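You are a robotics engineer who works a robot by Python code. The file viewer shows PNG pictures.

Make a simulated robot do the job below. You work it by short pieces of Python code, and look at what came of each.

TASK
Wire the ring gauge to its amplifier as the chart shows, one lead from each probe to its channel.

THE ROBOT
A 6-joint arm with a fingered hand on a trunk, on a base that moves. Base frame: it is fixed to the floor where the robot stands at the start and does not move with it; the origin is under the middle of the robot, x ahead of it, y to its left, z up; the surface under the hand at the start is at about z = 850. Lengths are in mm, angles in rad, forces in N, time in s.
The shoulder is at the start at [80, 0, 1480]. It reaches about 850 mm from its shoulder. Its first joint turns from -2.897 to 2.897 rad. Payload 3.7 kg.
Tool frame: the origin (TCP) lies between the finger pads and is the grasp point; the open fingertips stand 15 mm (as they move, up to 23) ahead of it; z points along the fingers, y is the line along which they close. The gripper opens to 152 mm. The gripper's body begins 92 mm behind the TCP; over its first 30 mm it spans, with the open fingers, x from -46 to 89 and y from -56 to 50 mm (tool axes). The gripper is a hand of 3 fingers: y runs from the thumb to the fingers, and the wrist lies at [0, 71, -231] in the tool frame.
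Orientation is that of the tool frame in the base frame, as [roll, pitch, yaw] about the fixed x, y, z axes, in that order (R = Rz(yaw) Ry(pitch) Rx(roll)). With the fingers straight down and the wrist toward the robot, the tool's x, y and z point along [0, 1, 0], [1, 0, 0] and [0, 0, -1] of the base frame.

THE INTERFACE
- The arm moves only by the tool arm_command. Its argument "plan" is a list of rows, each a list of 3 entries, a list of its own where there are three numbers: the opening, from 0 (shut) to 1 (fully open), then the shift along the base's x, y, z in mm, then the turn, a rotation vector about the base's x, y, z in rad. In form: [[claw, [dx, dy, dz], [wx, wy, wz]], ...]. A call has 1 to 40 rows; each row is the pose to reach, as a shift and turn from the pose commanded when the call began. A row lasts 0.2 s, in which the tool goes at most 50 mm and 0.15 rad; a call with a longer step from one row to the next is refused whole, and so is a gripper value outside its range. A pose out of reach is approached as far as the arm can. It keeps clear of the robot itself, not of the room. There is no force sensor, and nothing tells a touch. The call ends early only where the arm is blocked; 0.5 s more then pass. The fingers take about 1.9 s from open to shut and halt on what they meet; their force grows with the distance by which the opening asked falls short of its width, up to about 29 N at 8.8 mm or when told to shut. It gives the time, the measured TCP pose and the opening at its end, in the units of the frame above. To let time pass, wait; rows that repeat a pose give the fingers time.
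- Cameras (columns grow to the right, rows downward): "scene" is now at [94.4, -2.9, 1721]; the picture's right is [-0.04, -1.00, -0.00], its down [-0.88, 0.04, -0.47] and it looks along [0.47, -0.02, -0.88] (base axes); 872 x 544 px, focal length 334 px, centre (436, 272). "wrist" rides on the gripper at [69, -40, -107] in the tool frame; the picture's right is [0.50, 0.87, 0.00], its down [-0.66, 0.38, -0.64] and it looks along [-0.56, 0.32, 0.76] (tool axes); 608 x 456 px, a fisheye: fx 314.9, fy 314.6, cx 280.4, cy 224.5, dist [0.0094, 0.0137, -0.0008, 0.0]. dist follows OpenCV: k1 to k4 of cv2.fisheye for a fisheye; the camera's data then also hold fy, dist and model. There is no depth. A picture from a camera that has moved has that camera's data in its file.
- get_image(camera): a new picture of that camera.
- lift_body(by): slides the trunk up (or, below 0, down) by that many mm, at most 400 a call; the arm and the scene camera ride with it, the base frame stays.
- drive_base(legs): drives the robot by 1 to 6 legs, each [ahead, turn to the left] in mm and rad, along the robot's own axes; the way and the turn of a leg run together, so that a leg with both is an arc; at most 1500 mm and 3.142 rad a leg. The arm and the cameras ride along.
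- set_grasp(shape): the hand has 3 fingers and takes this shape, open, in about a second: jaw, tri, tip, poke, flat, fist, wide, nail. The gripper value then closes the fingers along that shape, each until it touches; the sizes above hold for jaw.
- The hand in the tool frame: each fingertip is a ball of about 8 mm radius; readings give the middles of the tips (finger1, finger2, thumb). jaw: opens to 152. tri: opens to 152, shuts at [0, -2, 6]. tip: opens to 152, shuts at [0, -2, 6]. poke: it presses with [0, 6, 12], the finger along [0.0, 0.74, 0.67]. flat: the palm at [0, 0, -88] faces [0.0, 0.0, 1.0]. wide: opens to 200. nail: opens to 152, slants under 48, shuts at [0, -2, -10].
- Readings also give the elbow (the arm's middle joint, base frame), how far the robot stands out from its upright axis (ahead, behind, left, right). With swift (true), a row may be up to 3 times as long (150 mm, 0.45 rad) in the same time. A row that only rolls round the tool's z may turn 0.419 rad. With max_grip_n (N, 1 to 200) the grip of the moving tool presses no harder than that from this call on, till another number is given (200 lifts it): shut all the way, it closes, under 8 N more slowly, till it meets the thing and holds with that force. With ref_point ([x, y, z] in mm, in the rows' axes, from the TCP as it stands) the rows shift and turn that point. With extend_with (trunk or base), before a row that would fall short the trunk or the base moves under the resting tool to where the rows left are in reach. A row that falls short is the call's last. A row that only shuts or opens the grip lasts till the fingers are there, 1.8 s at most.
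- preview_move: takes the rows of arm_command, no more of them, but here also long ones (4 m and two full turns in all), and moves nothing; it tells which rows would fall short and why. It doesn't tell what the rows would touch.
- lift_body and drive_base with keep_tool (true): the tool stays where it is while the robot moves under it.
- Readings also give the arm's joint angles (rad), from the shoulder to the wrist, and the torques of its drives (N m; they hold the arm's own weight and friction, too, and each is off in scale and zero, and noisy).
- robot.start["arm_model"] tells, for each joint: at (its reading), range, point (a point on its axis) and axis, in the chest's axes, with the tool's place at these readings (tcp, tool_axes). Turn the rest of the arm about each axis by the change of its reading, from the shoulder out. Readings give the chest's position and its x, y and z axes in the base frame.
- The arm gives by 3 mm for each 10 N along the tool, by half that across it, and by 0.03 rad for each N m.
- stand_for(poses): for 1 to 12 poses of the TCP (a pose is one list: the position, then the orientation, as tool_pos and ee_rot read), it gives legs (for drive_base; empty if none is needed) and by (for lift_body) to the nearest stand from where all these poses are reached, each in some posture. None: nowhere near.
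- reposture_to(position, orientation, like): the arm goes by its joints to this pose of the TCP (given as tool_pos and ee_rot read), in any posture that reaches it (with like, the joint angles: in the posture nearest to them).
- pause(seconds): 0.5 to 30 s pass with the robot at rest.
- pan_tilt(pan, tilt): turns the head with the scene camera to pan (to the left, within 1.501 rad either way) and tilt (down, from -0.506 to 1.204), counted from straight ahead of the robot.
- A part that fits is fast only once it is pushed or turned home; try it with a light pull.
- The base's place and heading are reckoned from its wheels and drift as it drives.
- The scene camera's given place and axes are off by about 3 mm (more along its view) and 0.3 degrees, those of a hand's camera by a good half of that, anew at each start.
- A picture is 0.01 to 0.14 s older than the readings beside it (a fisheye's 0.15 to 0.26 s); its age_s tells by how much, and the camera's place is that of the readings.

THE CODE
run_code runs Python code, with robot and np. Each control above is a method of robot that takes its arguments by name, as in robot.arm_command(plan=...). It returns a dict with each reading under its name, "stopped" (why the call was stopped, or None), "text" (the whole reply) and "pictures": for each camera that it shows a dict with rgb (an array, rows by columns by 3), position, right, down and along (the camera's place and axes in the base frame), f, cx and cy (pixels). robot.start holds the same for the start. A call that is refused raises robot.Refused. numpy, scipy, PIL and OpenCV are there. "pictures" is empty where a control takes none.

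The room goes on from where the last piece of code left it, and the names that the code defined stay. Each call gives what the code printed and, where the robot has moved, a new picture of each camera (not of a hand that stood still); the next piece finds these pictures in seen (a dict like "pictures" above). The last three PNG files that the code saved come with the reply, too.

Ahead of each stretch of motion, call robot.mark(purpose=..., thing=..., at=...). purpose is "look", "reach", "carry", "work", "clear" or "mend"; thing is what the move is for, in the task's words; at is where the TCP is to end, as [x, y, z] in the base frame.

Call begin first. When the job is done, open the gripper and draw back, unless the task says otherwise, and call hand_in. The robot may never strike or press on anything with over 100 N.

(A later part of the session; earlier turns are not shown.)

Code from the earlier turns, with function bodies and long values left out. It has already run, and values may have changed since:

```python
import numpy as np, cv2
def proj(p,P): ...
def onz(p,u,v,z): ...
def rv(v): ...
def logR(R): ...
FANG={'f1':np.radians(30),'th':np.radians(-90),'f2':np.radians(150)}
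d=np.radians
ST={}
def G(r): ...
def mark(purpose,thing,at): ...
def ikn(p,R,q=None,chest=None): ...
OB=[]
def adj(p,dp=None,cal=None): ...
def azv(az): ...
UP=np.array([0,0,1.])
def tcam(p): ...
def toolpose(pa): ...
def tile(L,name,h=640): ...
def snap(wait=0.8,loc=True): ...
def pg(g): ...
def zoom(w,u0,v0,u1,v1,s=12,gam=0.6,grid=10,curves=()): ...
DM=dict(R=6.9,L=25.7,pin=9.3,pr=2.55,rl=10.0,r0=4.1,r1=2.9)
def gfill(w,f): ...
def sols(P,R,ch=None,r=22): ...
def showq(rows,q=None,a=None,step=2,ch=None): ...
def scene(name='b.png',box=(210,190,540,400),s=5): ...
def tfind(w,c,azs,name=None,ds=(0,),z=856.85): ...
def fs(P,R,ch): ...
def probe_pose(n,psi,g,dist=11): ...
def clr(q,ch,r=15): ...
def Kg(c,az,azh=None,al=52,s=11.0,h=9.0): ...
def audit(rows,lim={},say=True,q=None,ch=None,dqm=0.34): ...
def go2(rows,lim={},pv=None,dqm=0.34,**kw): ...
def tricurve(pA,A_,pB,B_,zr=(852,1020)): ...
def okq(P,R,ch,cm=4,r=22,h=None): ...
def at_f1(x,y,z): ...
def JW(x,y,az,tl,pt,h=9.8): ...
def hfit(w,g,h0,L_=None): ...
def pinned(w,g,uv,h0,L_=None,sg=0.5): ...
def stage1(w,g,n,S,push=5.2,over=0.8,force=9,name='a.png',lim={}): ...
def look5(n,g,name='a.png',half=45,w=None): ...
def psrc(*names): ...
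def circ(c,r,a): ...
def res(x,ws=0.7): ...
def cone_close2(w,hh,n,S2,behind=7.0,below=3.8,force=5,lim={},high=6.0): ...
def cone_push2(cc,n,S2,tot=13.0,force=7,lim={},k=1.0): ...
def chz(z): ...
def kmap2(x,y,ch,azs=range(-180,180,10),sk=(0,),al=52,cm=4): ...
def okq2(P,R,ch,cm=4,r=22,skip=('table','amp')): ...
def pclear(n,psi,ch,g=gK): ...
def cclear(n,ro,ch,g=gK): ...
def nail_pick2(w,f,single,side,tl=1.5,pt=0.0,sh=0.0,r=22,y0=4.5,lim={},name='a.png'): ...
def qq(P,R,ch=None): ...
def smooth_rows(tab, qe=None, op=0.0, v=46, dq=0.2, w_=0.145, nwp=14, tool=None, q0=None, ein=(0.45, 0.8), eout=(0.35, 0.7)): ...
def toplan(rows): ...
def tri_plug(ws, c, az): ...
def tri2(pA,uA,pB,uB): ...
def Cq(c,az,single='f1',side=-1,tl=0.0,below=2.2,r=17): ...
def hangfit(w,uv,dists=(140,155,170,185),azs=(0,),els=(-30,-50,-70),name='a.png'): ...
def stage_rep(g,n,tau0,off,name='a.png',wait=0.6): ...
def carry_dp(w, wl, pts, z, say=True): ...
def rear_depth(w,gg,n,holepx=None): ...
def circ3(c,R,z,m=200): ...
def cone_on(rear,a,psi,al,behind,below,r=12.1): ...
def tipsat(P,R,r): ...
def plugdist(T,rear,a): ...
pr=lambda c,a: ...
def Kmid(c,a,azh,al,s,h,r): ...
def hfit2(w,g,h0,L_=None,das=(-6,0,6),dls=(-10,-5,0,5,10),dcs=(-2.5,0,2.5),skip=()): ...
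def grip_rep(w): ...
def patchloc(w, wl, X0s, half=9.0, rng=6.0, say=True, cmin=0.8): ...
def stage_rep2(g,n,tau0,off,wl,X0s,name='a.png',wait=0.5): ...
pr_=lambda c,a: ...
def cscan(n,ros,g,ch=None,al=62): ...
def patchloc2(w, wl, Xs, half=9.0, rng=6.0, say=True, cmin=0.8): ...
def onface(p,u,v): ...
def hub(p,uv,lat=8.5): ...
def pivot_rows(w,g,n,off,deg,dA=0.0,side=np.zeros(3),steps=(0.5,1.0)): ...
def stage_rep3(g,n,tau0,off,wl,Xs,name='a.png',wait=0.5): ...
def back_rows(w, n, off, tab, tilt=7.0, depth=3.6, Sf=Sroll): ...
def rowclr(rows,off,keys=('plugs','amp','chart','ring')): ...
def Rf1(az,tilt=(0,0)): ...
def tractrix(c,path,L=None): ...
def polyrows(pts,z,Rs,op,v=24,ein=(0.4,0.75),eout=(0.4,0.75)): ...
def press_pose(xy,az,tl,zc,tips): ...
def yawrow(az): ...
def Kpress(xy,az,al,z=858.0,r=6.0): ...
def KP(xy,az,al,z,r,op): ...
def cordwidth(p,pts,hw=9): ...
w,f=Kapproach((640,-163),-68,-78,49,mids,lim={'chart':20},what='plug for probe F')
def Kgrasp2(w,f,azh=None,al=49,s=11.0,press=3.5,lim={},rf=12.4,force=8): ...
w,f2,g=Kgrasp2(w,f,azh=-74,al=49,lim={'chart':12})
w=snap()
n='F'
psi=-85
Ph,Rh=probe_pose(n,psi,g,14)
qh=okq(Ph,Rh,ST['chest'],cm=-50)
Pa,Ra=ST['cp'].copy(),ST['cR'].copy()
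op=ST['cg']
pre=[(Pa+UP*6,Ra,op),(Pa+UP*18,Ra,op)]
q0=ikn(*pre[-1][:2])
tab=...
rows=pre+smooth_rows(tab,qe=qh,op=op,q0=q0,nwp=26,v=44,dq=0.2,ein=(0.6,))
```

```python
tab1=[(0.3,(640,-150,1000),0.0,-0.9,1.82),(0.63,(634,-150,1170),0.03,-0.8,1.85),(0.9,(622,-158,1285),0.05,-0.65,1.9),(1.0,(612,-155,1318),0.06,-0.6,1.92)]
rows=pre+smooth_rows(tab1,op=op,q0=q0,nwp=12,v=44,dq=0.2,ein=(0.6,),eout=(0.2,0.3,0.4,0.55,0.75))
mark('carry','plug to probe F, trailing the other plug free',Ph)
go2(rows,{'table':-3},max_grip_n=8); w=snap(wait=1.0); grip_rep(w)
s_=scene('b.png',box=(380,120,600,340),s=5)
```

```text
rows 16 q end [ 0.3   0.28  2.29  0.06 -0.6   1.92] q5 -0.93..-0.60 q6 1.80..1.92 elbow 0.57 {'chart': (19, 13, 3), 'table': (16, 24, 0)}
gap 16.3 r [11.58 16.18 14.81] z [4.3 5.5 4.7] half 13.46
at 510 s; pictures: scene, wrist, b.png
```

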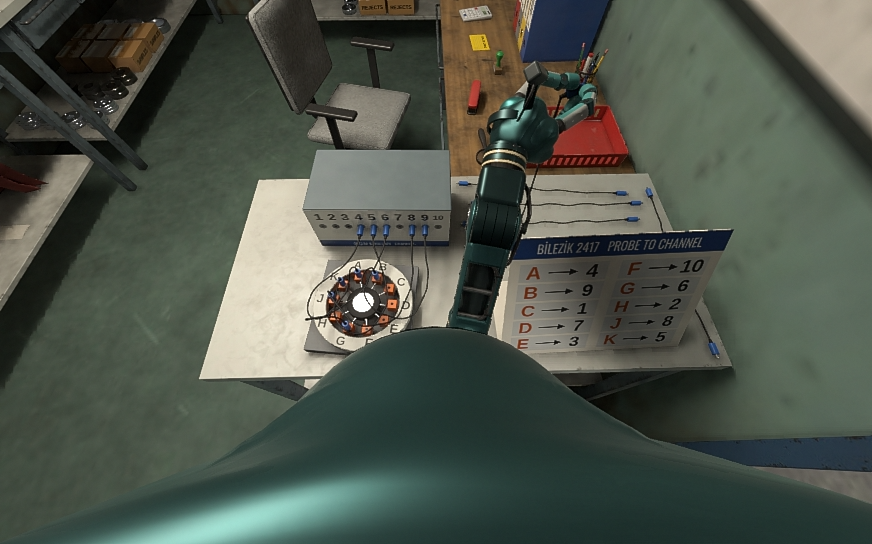

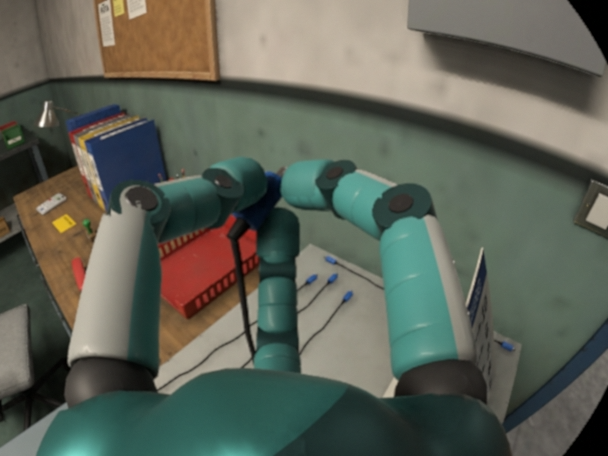

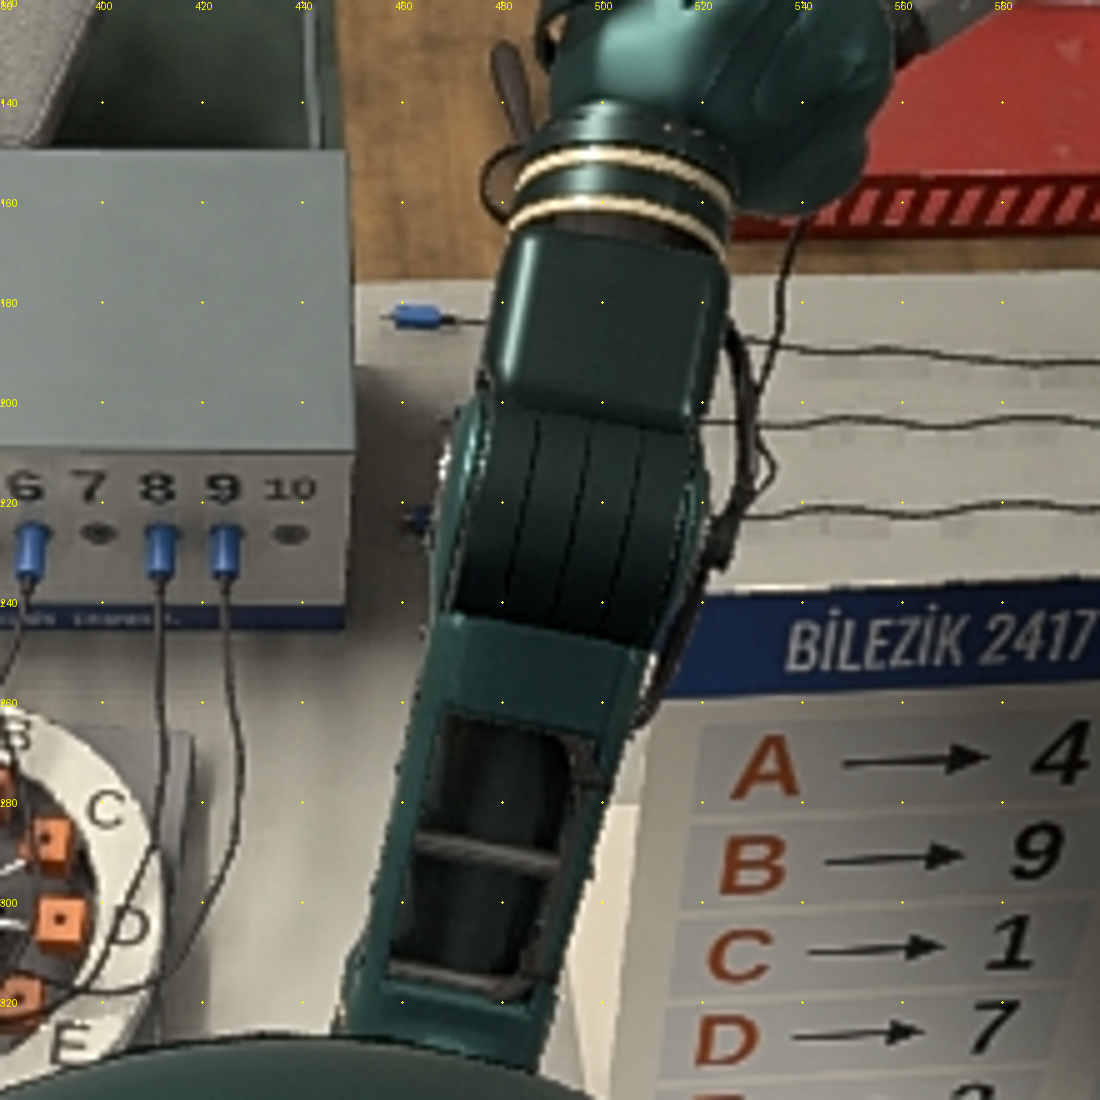

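```python
tab2=[(0.1,(600,-122,1327),0.08,-0.6,1.95),(0.3,(635,10,1290),0.3,-0.8,2.05),(0.5,(640,150,1185),0.55,-1.35,2.2),(0.68,(560,215,1080),0.8,-1.75,2.35),(0.84,(460,222,1000),1.0,-1.7,2.55)]
Ph,Rh=probe_pose(n,psi,g,22); qh=okq(Ph,Rh,ST['chest'],cm=-50)
rows=smooth_rows(tab2,qe=qh,op=op,nwp=20,v=42,dq=0.2,ein=(0.3,0.5,0.75))
go2(rows,max_grip_n=8); w,g2=look5(n,g); grip_rep(w)
s_=scene('b.png',box=(300,200,540,370),s=6)
```

```text
rows 24 q end [ 0.2  -0.16  2.08  1.07 -1.44  2.73] q5 -1.75..-0.60 q6 1.93..2.73 elbow 0.23 {'ring': (25, 17, 23)}
lm ['E', 'F']
scores [(6.3, 32), (0, 55), (0, 55), (0, 55), (0, 55), (0, 54)]
c [-4.29 -3.25  9.63] a [0.82 0.33 0.47] tip [14.01  4.23 20.16] rms 0.6 15 alpha 28.1 fing [ 12.98  -2.13  10.85  -3.28 -10.69   2.94  -1.41  10.76   3.13]
   sd [0.8 4.2]
tip: depth -17.79  right 8.01  down/near 0.11 | tilt 20.0 -5.2 deg | cmd-tool [ 2.09 -0.28  1.64]
gap 9.7 r [11.37 11.8  12.8 ] z [6.3 6.1 5.6] half 10.77
at 519 s; pictures: scene, wrist, a.png, b.png
```

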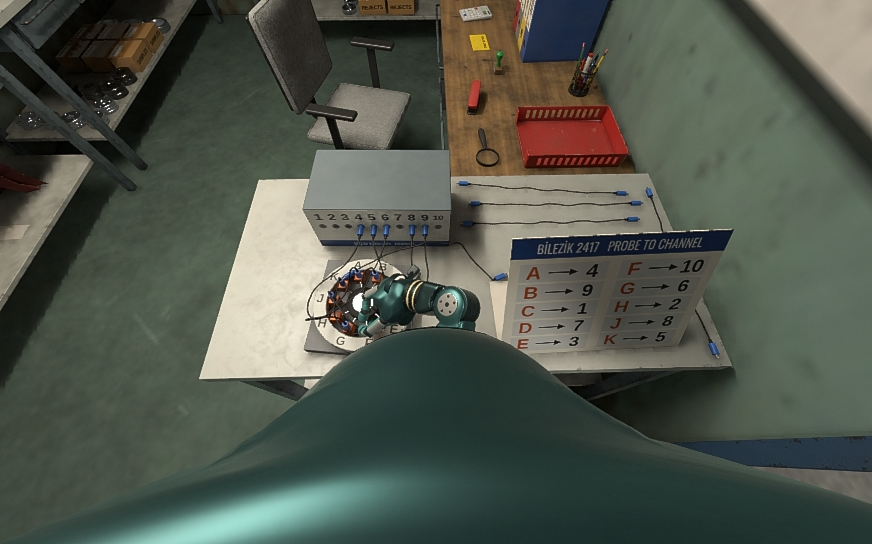

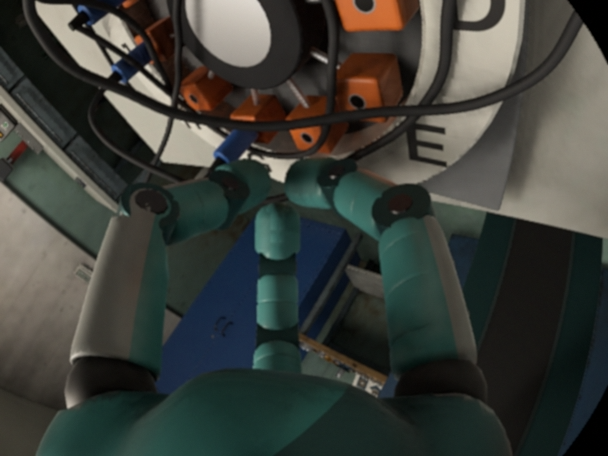

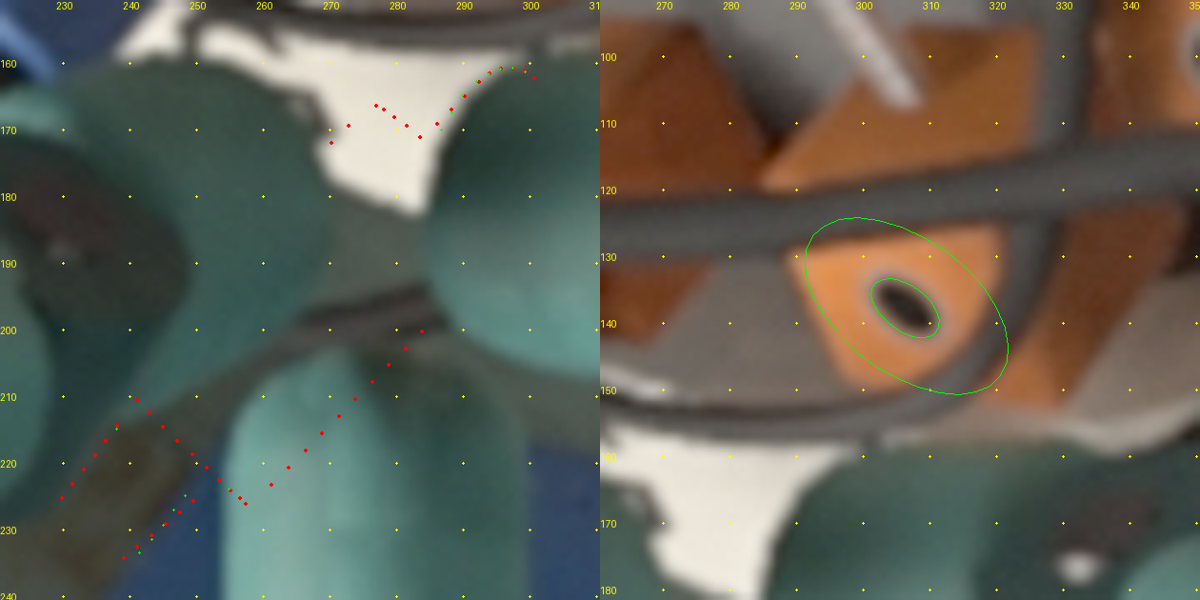

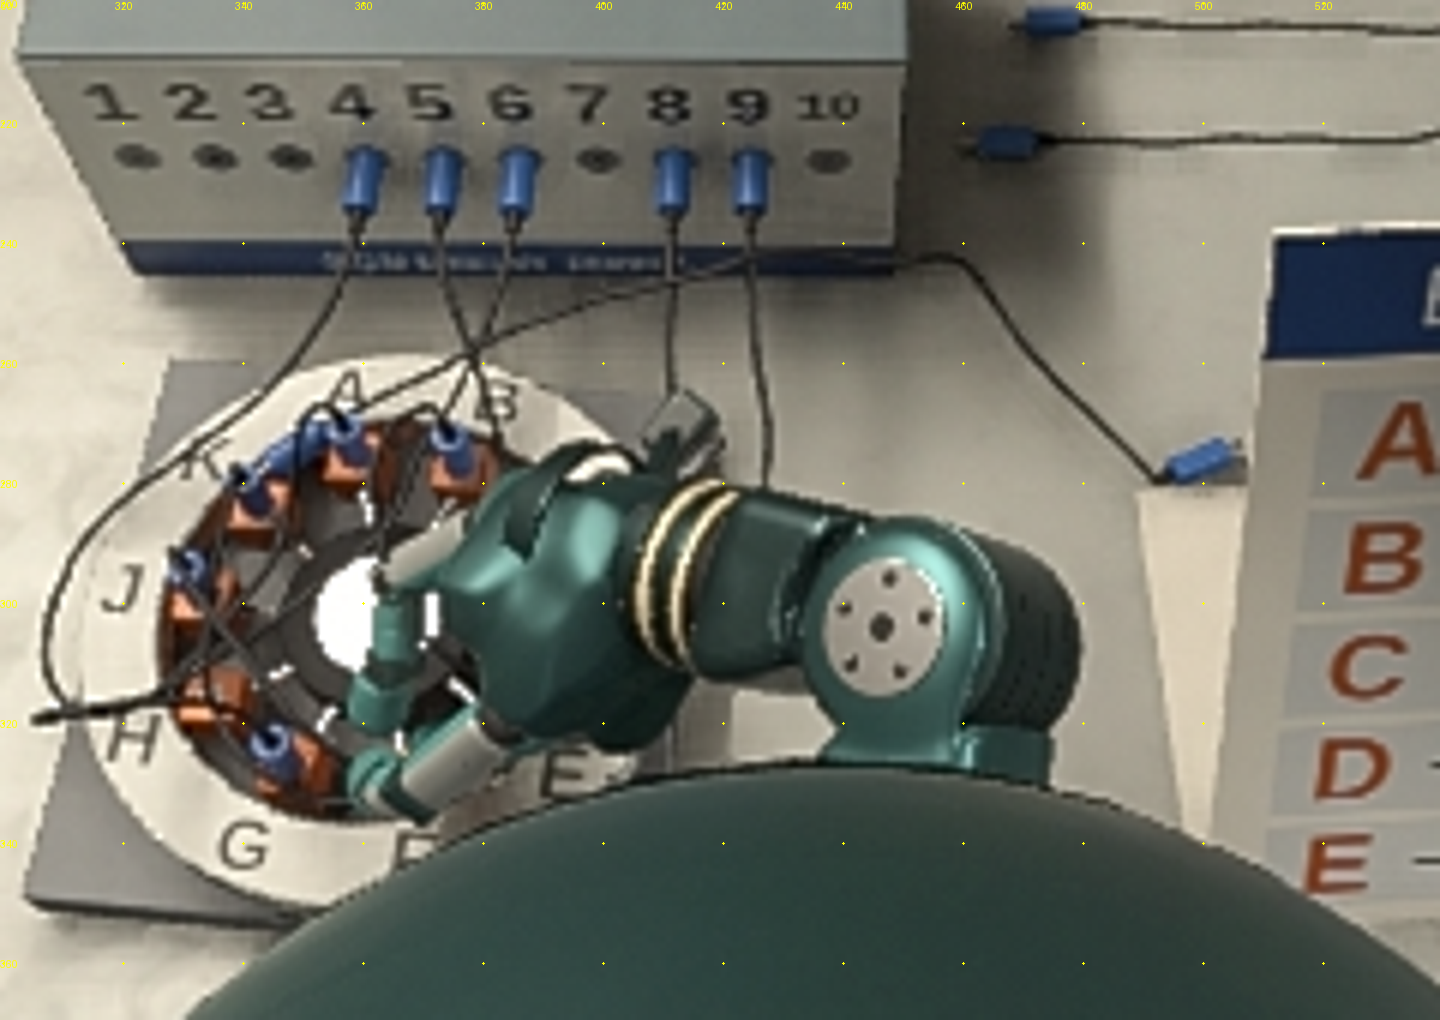

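```python
zoom(s_,325,235,405,300,s=14,gam=0.7,grid=10).save('b.png')
for z_ in (905,920,935): print(z_,[np.round(onz(s_,*uv,z_)[:2]).tolist() for uv in ((347,274.5),(360,266.5),(370,261.5),(380,256.7),(395,250.5),(411,245.5),(424,242.3),(445,242),(458,242.5))])
X=np.array([583.,222,925])
for f1az in (-170,-155,-140,-125,-110,-95,-80,-65,-50,-35):
    print(f1az,[fs(X+UP*6,Rf1(f1az,tl),ST['chest']) for tl in ((0,0),(-14,0))])
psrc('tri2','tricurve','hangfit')
```

```text
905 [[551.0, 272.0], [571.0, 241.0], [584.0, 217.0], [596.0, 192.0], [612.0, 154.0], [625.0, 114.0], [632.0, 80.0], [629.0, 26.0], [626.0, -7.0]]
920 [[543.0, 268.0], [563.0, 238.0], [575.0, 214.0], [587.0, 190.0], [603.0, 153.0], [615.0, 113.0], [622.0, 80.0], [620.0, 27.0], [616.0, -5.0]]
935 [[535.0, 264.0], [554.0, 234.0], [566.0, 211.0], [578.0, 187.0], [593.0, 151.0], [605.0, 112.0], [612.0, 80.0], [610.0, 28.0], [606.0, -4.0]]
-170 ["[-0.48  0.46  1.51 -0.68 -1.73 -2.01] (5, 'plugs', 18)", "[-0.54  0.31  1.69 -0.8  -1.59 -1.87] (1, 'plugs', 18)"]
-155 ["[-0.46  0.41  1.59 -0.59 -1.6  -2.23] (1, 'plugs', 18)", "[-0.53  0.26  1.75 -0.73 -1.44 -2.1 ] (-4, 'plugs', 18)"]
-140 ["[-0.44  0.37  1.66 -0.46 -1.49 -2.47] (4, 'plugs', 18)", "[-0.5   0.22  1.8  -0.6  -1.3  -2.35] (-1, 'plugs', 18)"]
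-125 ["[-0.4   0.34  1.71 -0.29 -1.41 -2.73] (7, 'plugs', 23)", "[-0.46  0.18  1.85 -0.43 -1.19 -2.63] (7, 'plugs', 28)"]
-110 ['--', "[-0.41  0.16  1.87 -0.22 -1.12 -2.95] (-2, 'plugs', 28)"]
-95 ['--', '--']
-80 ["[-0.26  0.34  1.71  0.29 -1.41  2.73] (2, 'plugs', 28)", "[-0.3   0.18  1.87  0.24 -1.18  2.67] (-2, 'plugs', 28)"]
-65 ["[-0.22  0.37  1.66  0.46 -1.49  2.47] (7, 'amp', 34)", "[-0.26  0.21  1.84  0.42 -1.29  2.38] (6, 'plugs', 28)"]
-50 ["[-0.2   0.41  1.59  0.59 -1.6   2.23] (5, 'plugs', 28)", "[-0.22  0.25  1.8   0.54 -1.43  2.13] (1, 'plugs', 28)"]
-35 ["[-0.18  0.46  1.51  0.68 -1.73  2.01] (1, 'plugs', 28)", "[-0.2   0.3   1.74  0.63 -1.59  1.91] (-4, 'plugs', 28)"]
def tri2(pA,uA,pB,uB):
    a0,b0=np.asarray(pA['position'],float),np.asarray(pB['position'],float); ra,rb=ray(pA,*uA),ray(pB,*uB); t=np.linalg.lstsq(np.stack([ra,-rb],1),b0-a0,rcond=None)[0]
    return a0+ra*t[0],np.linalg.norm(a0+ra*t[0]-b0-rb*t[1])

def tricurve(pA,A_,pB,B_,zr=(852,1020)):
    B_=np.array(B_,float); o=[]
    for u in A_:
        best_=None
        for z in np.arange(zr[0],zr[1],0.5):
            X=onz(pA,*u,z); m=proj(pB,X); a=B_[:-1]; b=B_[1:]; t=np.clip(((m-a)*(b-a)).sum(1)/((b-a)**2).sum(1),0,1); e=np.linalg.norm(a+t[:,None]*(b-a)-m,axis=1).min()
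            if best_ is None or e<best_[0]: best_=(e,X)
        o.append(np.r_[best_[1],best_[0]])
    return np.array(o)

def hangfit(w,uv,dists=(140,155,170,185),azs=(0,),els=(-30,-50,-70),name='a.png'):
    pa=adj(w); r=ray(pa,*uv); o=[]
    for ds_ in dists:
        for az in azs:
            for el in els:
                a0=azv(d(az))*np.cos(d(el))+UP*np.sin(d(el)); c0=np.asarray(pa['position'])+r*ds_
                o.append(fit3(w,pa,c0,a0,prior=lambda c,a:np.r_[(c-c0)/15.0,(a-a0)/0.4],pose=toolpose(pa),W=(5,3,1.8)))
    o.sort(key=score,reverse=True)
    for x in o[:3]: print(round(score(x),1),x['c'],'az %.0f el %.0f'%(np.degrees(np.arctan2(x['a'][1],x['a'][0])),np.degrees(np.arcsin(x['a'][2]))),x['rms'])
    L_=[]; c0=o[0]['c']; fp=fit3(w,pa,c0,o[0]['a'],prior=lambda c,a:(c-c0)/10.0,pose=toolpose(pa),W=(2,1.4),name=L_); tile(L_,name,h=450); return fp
at 519 s; pictures: b.png
```

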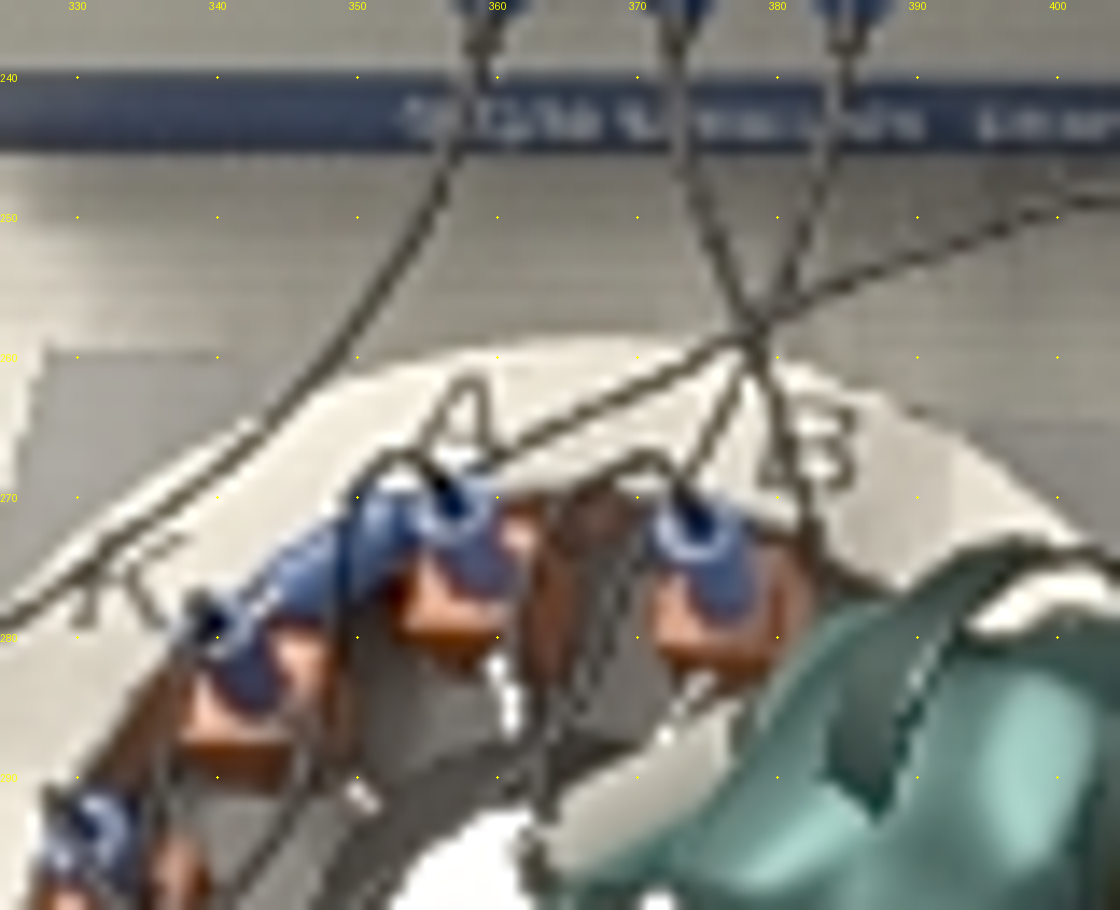

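```python
s_prev=s_; Rp=Rf1(-72,(-8,0)); X=np.array([578.,222,910]); Pl=X+UP*42+[-6,0,0]; ql=okq(Pl,Rp,ST['chest']); print(ql)
qa=ikn(ST['cp'],ST['cR']); Pa=ST['cp'].copy()
tab=[(0.18,Pa+[2,-8,32],*(qa[3:]+(ql[3:]-qa[3:])*0.1)),(0.45,(465,205,1005),*(qa[3:]+(ql[3:]-qa[3:])*0.45)),(0.78,(545,216,990),*(qa[3:]+(ql[3:]-qa[3:])*0.85))]
rows=smooth_rows(tab,qe=ql,op=lambda t:G(12.4+4.6*min(1,t*2)),v=44)
mark('mend','fallen plug, by its cord',X); go2(rows,max_grip_n=8)
w=snap(); pa=adj(w); print([o[1] for o in OB if o[0] is w],ST['cp']-toolpose(pa)[0])
cur=[(proj(pa,[onz(s_prev,*uv,z_) for uv in ((360,267),(370,261.8),(380,256.9),(395,250.5))]),c_) for z_,c_ in ((900,(255,0,0)),(915,(0,255,0)),(930,(0,128,255)))]
zoom(w,140,60,440,300,s=5,gam=0.7,curves=cur).save('a.png')
```

```text
[-0.27  0.26  1.89  0.35 -1.42  2.59]
rows 9 q end [-0.27  0.26  1.89  0.35 -1.42  2.59] q5 -1.44..-1.42 q6 2.59..2.72 elbow 0.19 {'plugs': (14, 27, 8)}
[] [ 2.07 -2.52 -1.45]
at 521 s; pictures: scene, wrist, a.png
```

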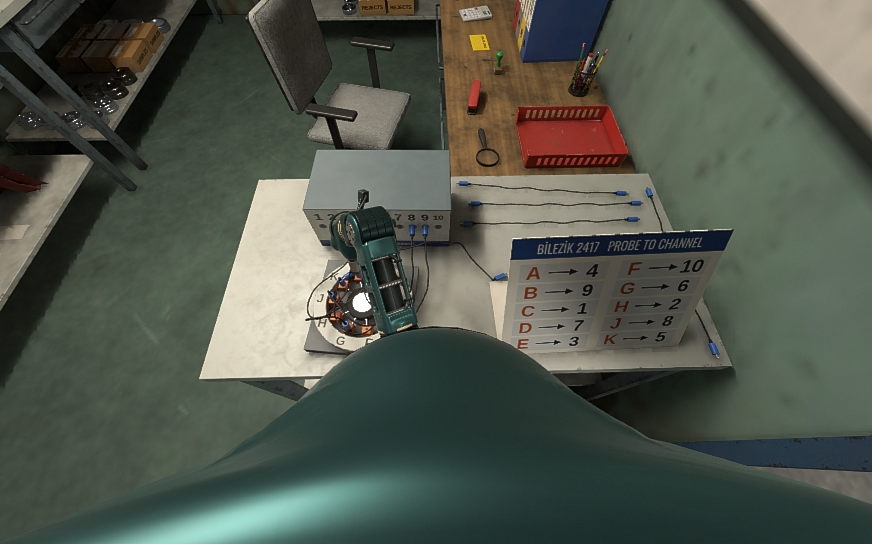

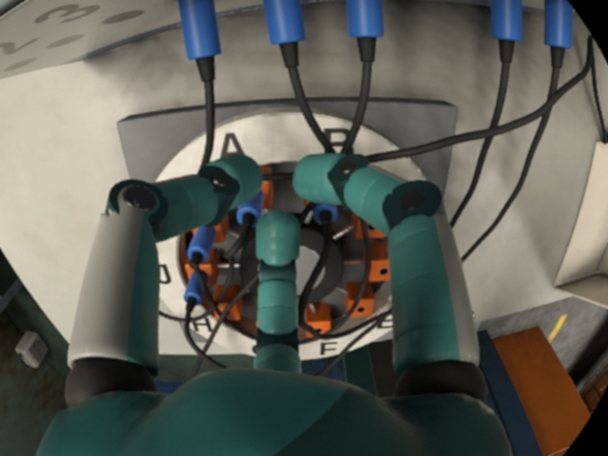

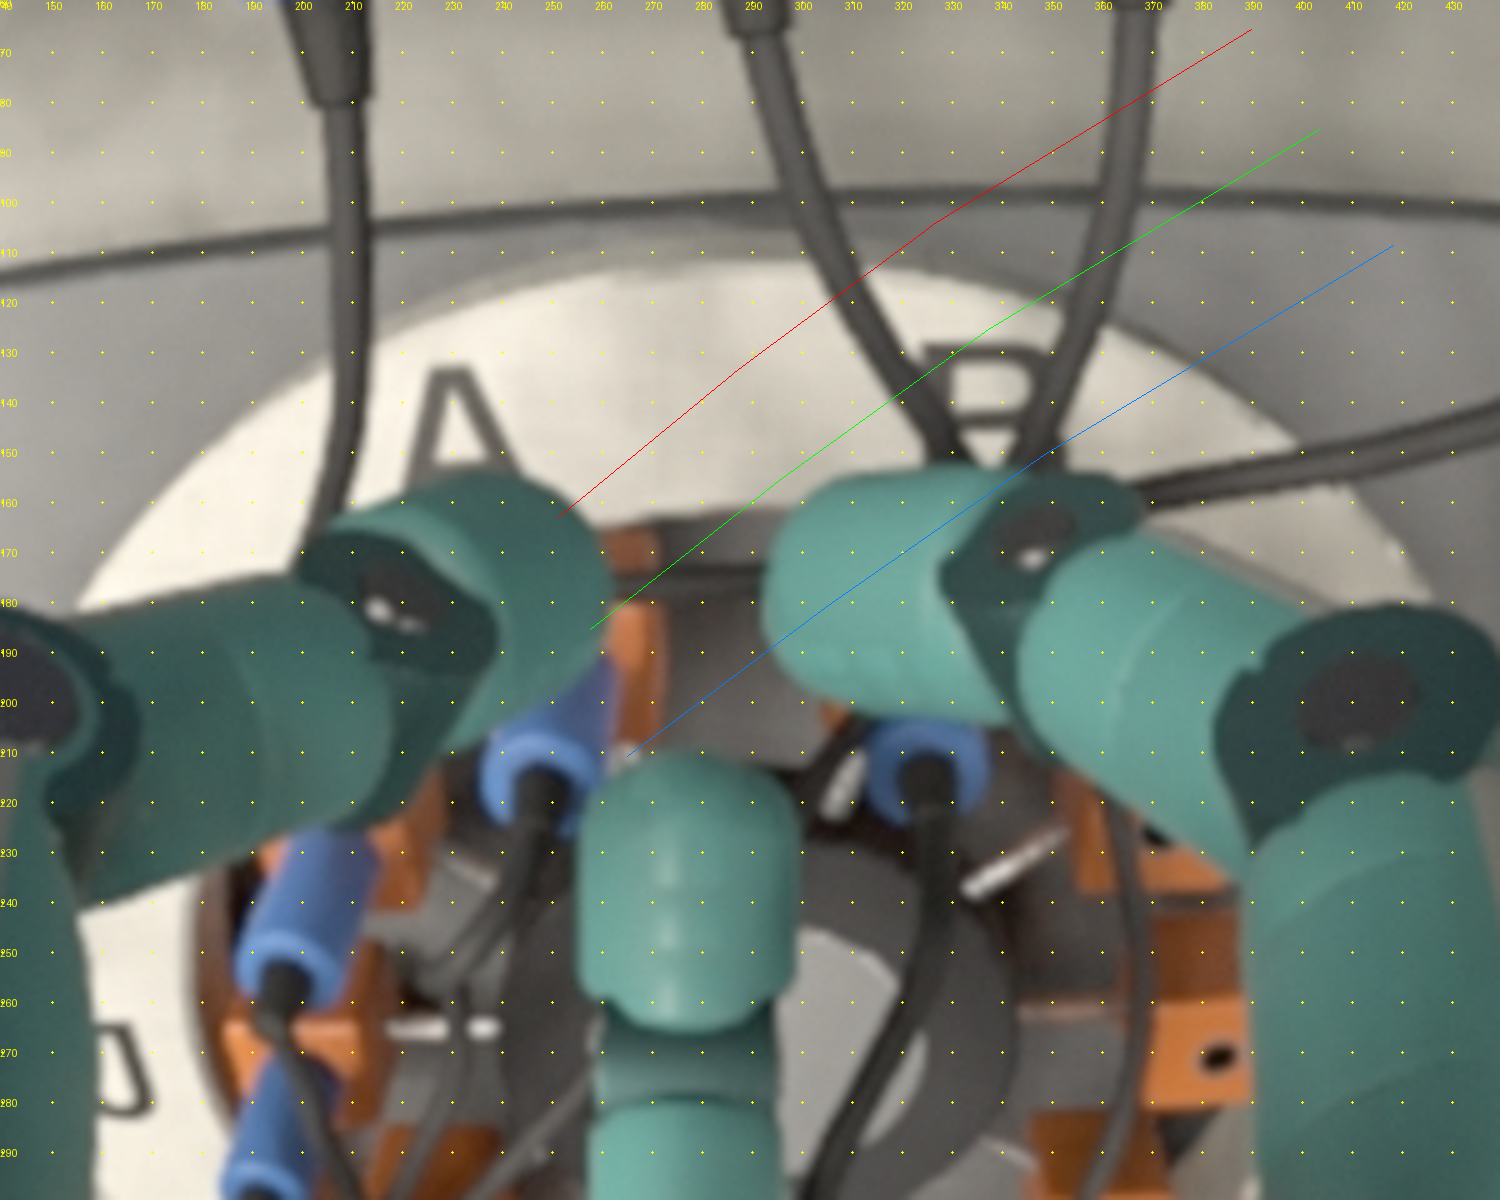

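```python
Wp=[(255,176.5),(263,176),(290,174),(330,166.5),(370,159),(405,154),(440,144),(490,132),(530,117),(560,95),(585,70)]
CT3=tricurve(s_prev,[(360,267),(364,264.8),(370,261.8),(375,259.3),(382,256),(388,253),(395,250.5),(405,247.3),(418,243.7)],pa,Wp); print(np.round(CT3,1))
for X in (CT3[2,:3],CT3[3,:3],CT3[5,:3],CT3[6,:3]):
    for az in (-72,-55):
        R=Rf1(az,(-6,0)); P=X-R@np.array([0,0,4.0])-UP*2.2; s=sols(P,R,r=15); print(np.round(X),az,clr(s[0][0],ST['chest'],15),clr(s[0][0],ST['chest'],8))
```

```text
[[567.3 239.9 909.5   0.4]
 [568.8 228.9 916.5   0.4]
 [571.3 212.9 925.    0.3]
 [573.9 200.  931.    0.4]
 [577.5 182.1 938.5   0.3]
 [580.7 166.9 945.5   0.4]
 [584.4 149.9 949.    0.3]
 [589.  125.6 953.5   0.2]
 [598.1  94.4 952.    0.5]]
[571. 213. 925.] -72 {'amp': (18, 34), 'ring': (17, 27), 'plugs': (3, 28)} {'amp': (18, 34), 'ring': (17, 27), 'plugs': (3, 28)}
[571. 213. 925.] -55 {'amp': (18, 34), 'ring': (17, 27), 'plugs': (-4, 28)} {'amp': (18, 34), 'ring': (17, 27), 'plugs': (-3, 28)}
[574. 200. 931.] -72 {'amp': (21, 34), 'ring': (23, 27), 'plugs': (-3, 28)} {'amp': (21, 34), 'ring': (23, 27), 'plugs': (0, 28)}
[574. 200. 931.] -55 {'amp': (22, 34), 'ring': (23, 27), 'plugs': (-2, 28)} {'amp': (22, 34), 'ring': (23, 27), 'plugs': (0, 28)}
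[581. 167. 946.] -72 {'plugs': (22, 23)} {'plugs': (24, 23)}
[581. 167. 946.] -55 {} {}
[584. 150. 949.] -72 {'plugs': (18, 23)} {'plugs': (22, 23)}
[584. 150. 949.] -55 {'plugs': (21, 18)} {}
at 521 s; pictures: none, as the robot has not moved
```

```python
X=np.array([580.,170,944.3]); off=ST['cp']-toolpose(pa)[0]
P,R,_=Cq(X,-79,'f2',-1,0.0); R=rv(np.array([0,-1.,0])*d(5))@R
print({k:np.round(np.degrees(np.arctan2(*(R@[np.cos(a),np.sin(a),0])[1::-1]))) for k,a in FANG.items()},fs(P,R,ST['chest']))
Pa,Ra=ST['cp'].copy(),ST['cR'].copy(); P=P+off*0.6; dR=logR(R@Ra.T)
rows=[(Pa+(P-Pa)*[0.15,0.15,0]+UP*14,rv(dR*0.25)@Ra,G(17)),(Pa+(P-Pa)*[0.55,0.55,0]+UP*24,rv(dR*0.55)@Ra,G(17)),(P+UP*24,rv(dR*0.85)@Ra,G(17)),(P+UP*10,R,G(17)),(P,R,G(17))]
go2(rows,max_grip_n=8); w=snap(wait=0.5); pa=adj(w); tp,tR=toolpose(pa); print(ST['cp']-tp)
zoom(w,170,90,400,280,s=5,gam=0.7,curves=[(proj(pa,CT3[:,:3]),(0,255,0))]).save('a.png'); print(((CT3[3:7,:3]-tp)@tR))
```

```text
{'f1': np.float64(-49.0), 'th': np.float64(71.0), 'f2': np.float64(-169.0)} [-0.08  0.35  1.74  0.64 -1.67  2.13] (25, 'plugs', 17)
rows 5 q end [-0.07  0.36  1.73  0.64 -1.67  2.12] q5 -1.70..-1.52 q6 2.12..2.50 elbow 0.68 {'amp': (28, 34, 4), 'plugs': (24, 27, 0)}
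[ 1.09  0.9  -0.07]
[[-19.37 -27.11  13.64]
 [ -9.61 -11.63   6.42]
 [ -1.17   1.54  -0.34]
 [  8.14  16.37  -3.56]]
at 522 s; pictures: scene, wrist, a.png
```

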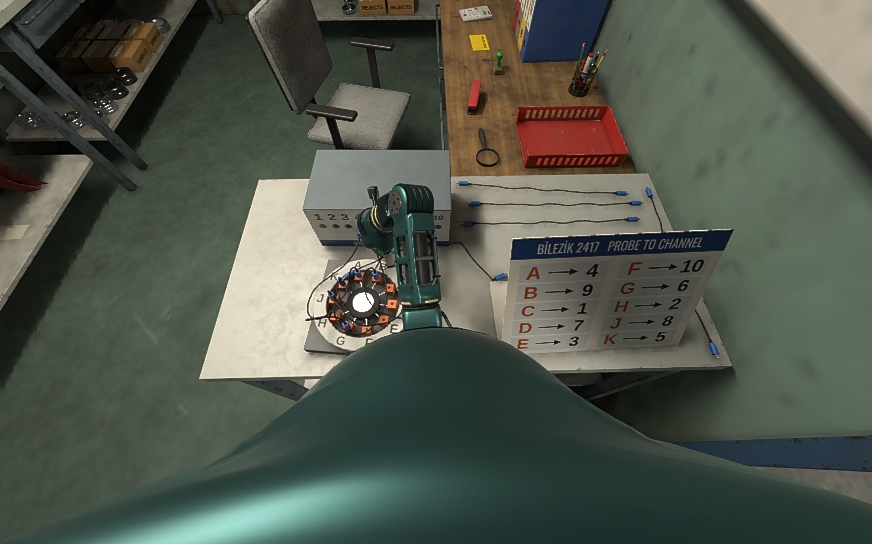

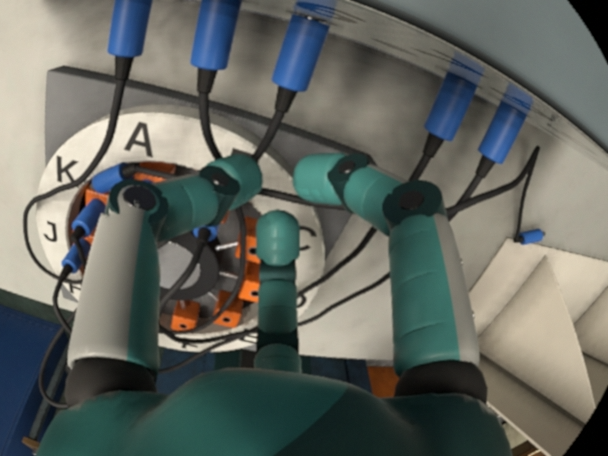

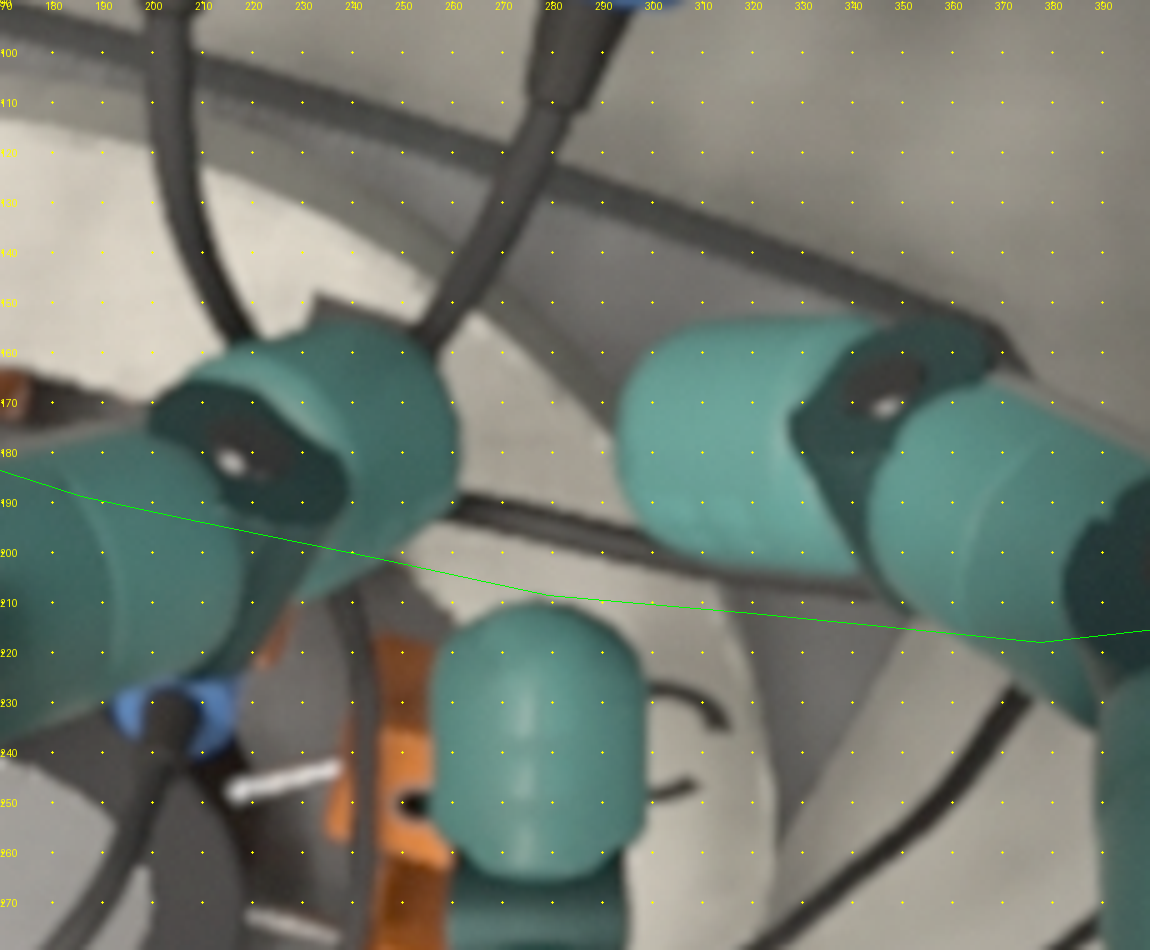

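```python
Wp2=[(130,168),(160,173),(262,191),(280,194.5),(298,198),(340,206),(455,210),(490,196),(525,175),(537,150)]
C2=tricurve(s_prev,[(360,267),(382,256),(388,253),(395,250.5),(418,243.7)],pa,Wp2); print(np.round(C2,1)); print(np.round((C2[:,:3]-tp)@tR,1))
o_=cordwidth(w,[(266,191.7),(274,193.3),(282,195),(290,196.5)]); print([round(4.2/x[1]) for x in o_]); 
for x in o_: print(np.round((np.asarray(pa['position'])+x[3]*4.2/x[1]-tp)@tR,1))
print(w['tips'], np.linalg.norm(np.array([0,0,4])-np.array(tcam(w)['position'])))
```

```text
[[568.7 240.5 907.    0. ]
 [581.2 183.  932.5   0.4]
 [584.4 167.7 939.5   0. ]
 [586.9 150.3 945.    0.1]
 [598.4  94.4 951.5   0.1]]
[[-39.3 -63.   37.2]
 [ -6.9 -13.5  12.7]
 [  1.6  -0.2   6. ]
 [ 10.1  15.3   0.6]
 [ 39.5  64.2  -5. ]]
[266.  191.8] width on table 6.42 dist 241 rz -0.87
[274.  193.5] width on table 6.59 dist 241 rz -0.87
[281.9 195.5] width on table 6.78 dist 242 rz -0.87
[289.8 197.3] width on table 6.73 dist 243 rz -0.86
[157, 154, 150, 152]
[-8.9 -1.7 20.4]
[-5.8  1.1 17. ]
[-2.8  3.9 13.5]
[-2.3  8.  14.4]
[[ 14.8   8.7   6.1]
 [-14.6   8.8   6.3]
 [ -0.7 -16.7   6.3]] 139.87755541459427
at 522 s; pictures: none, as the robot has not moved
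```

```python
Pa,Ra=ST['cp'].copy(),ST['cR'].copy(); P1=Pa+Ra@np.array([4.0,-2.3,0.5]); P2=Pa+Ra@np.array([3.5,-2.0,5.0])
go2([(P1,Ra,G(18.5)),(P2,Ra,G(18.5)),(P2,Ra,0.0)],max_grip_n=9); w=snap(wait=0.4); grip_rep(w); zoom(w,200,130,360,250,s=4,gam=0.7).save('b.png')
rows=[(P2+[-1,4,10],Ra,0.0),(P2+[-3,14,28],Ra,0.0),(P2+[-6,28,50],Ra,0.0)]
go2(rows,max_grip_n=9); w=snap(wait=0.6); grip_rep(w)
```

```text
rows 3 q end [-0.07  0.36  1.7   0.64 -1.65  2.11] q5 -1.66..-1.65 q6 2.11..2.12 elbow 0.74 {'amp': (23, 34, 1), 'plugs': (21, 17, 0)}
gap 0.0 r [11.52  9.    9.1 ] z [7.3 9.  8. ] half 8.04
rows 3 q end [-0.15  0.42  1.82  0.62 -1.76  2.26] q5 -1.76..-1.68 q6 2.14..2.26 elbow 0.75 {'amp': (29, 19, 0), 'plugs': (21, 17, 0)}
gap 0.0 r [8.16 8.46 6.6 ] z [6.8 7.2 6.6] half 6.61
at 526 s; pictures: scene, wrist, b.png
```

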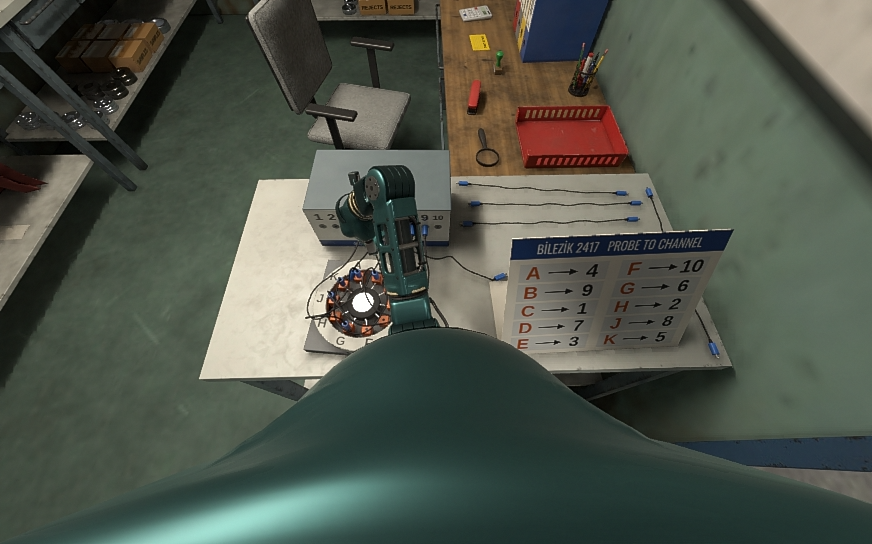

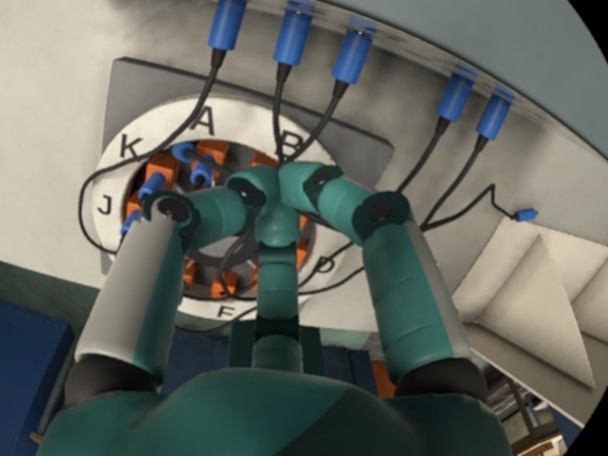

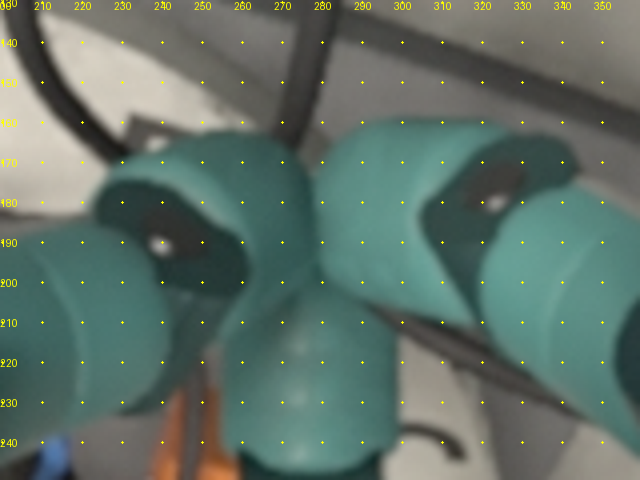

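```python
zoom(w,130,110,440,280,s=5,gam=0.6).save('a.png'); s_=scene('b.png',box=(320,220,470,310),s=9)
```

```text
at 526 s; pictures: a.png, b.png
```

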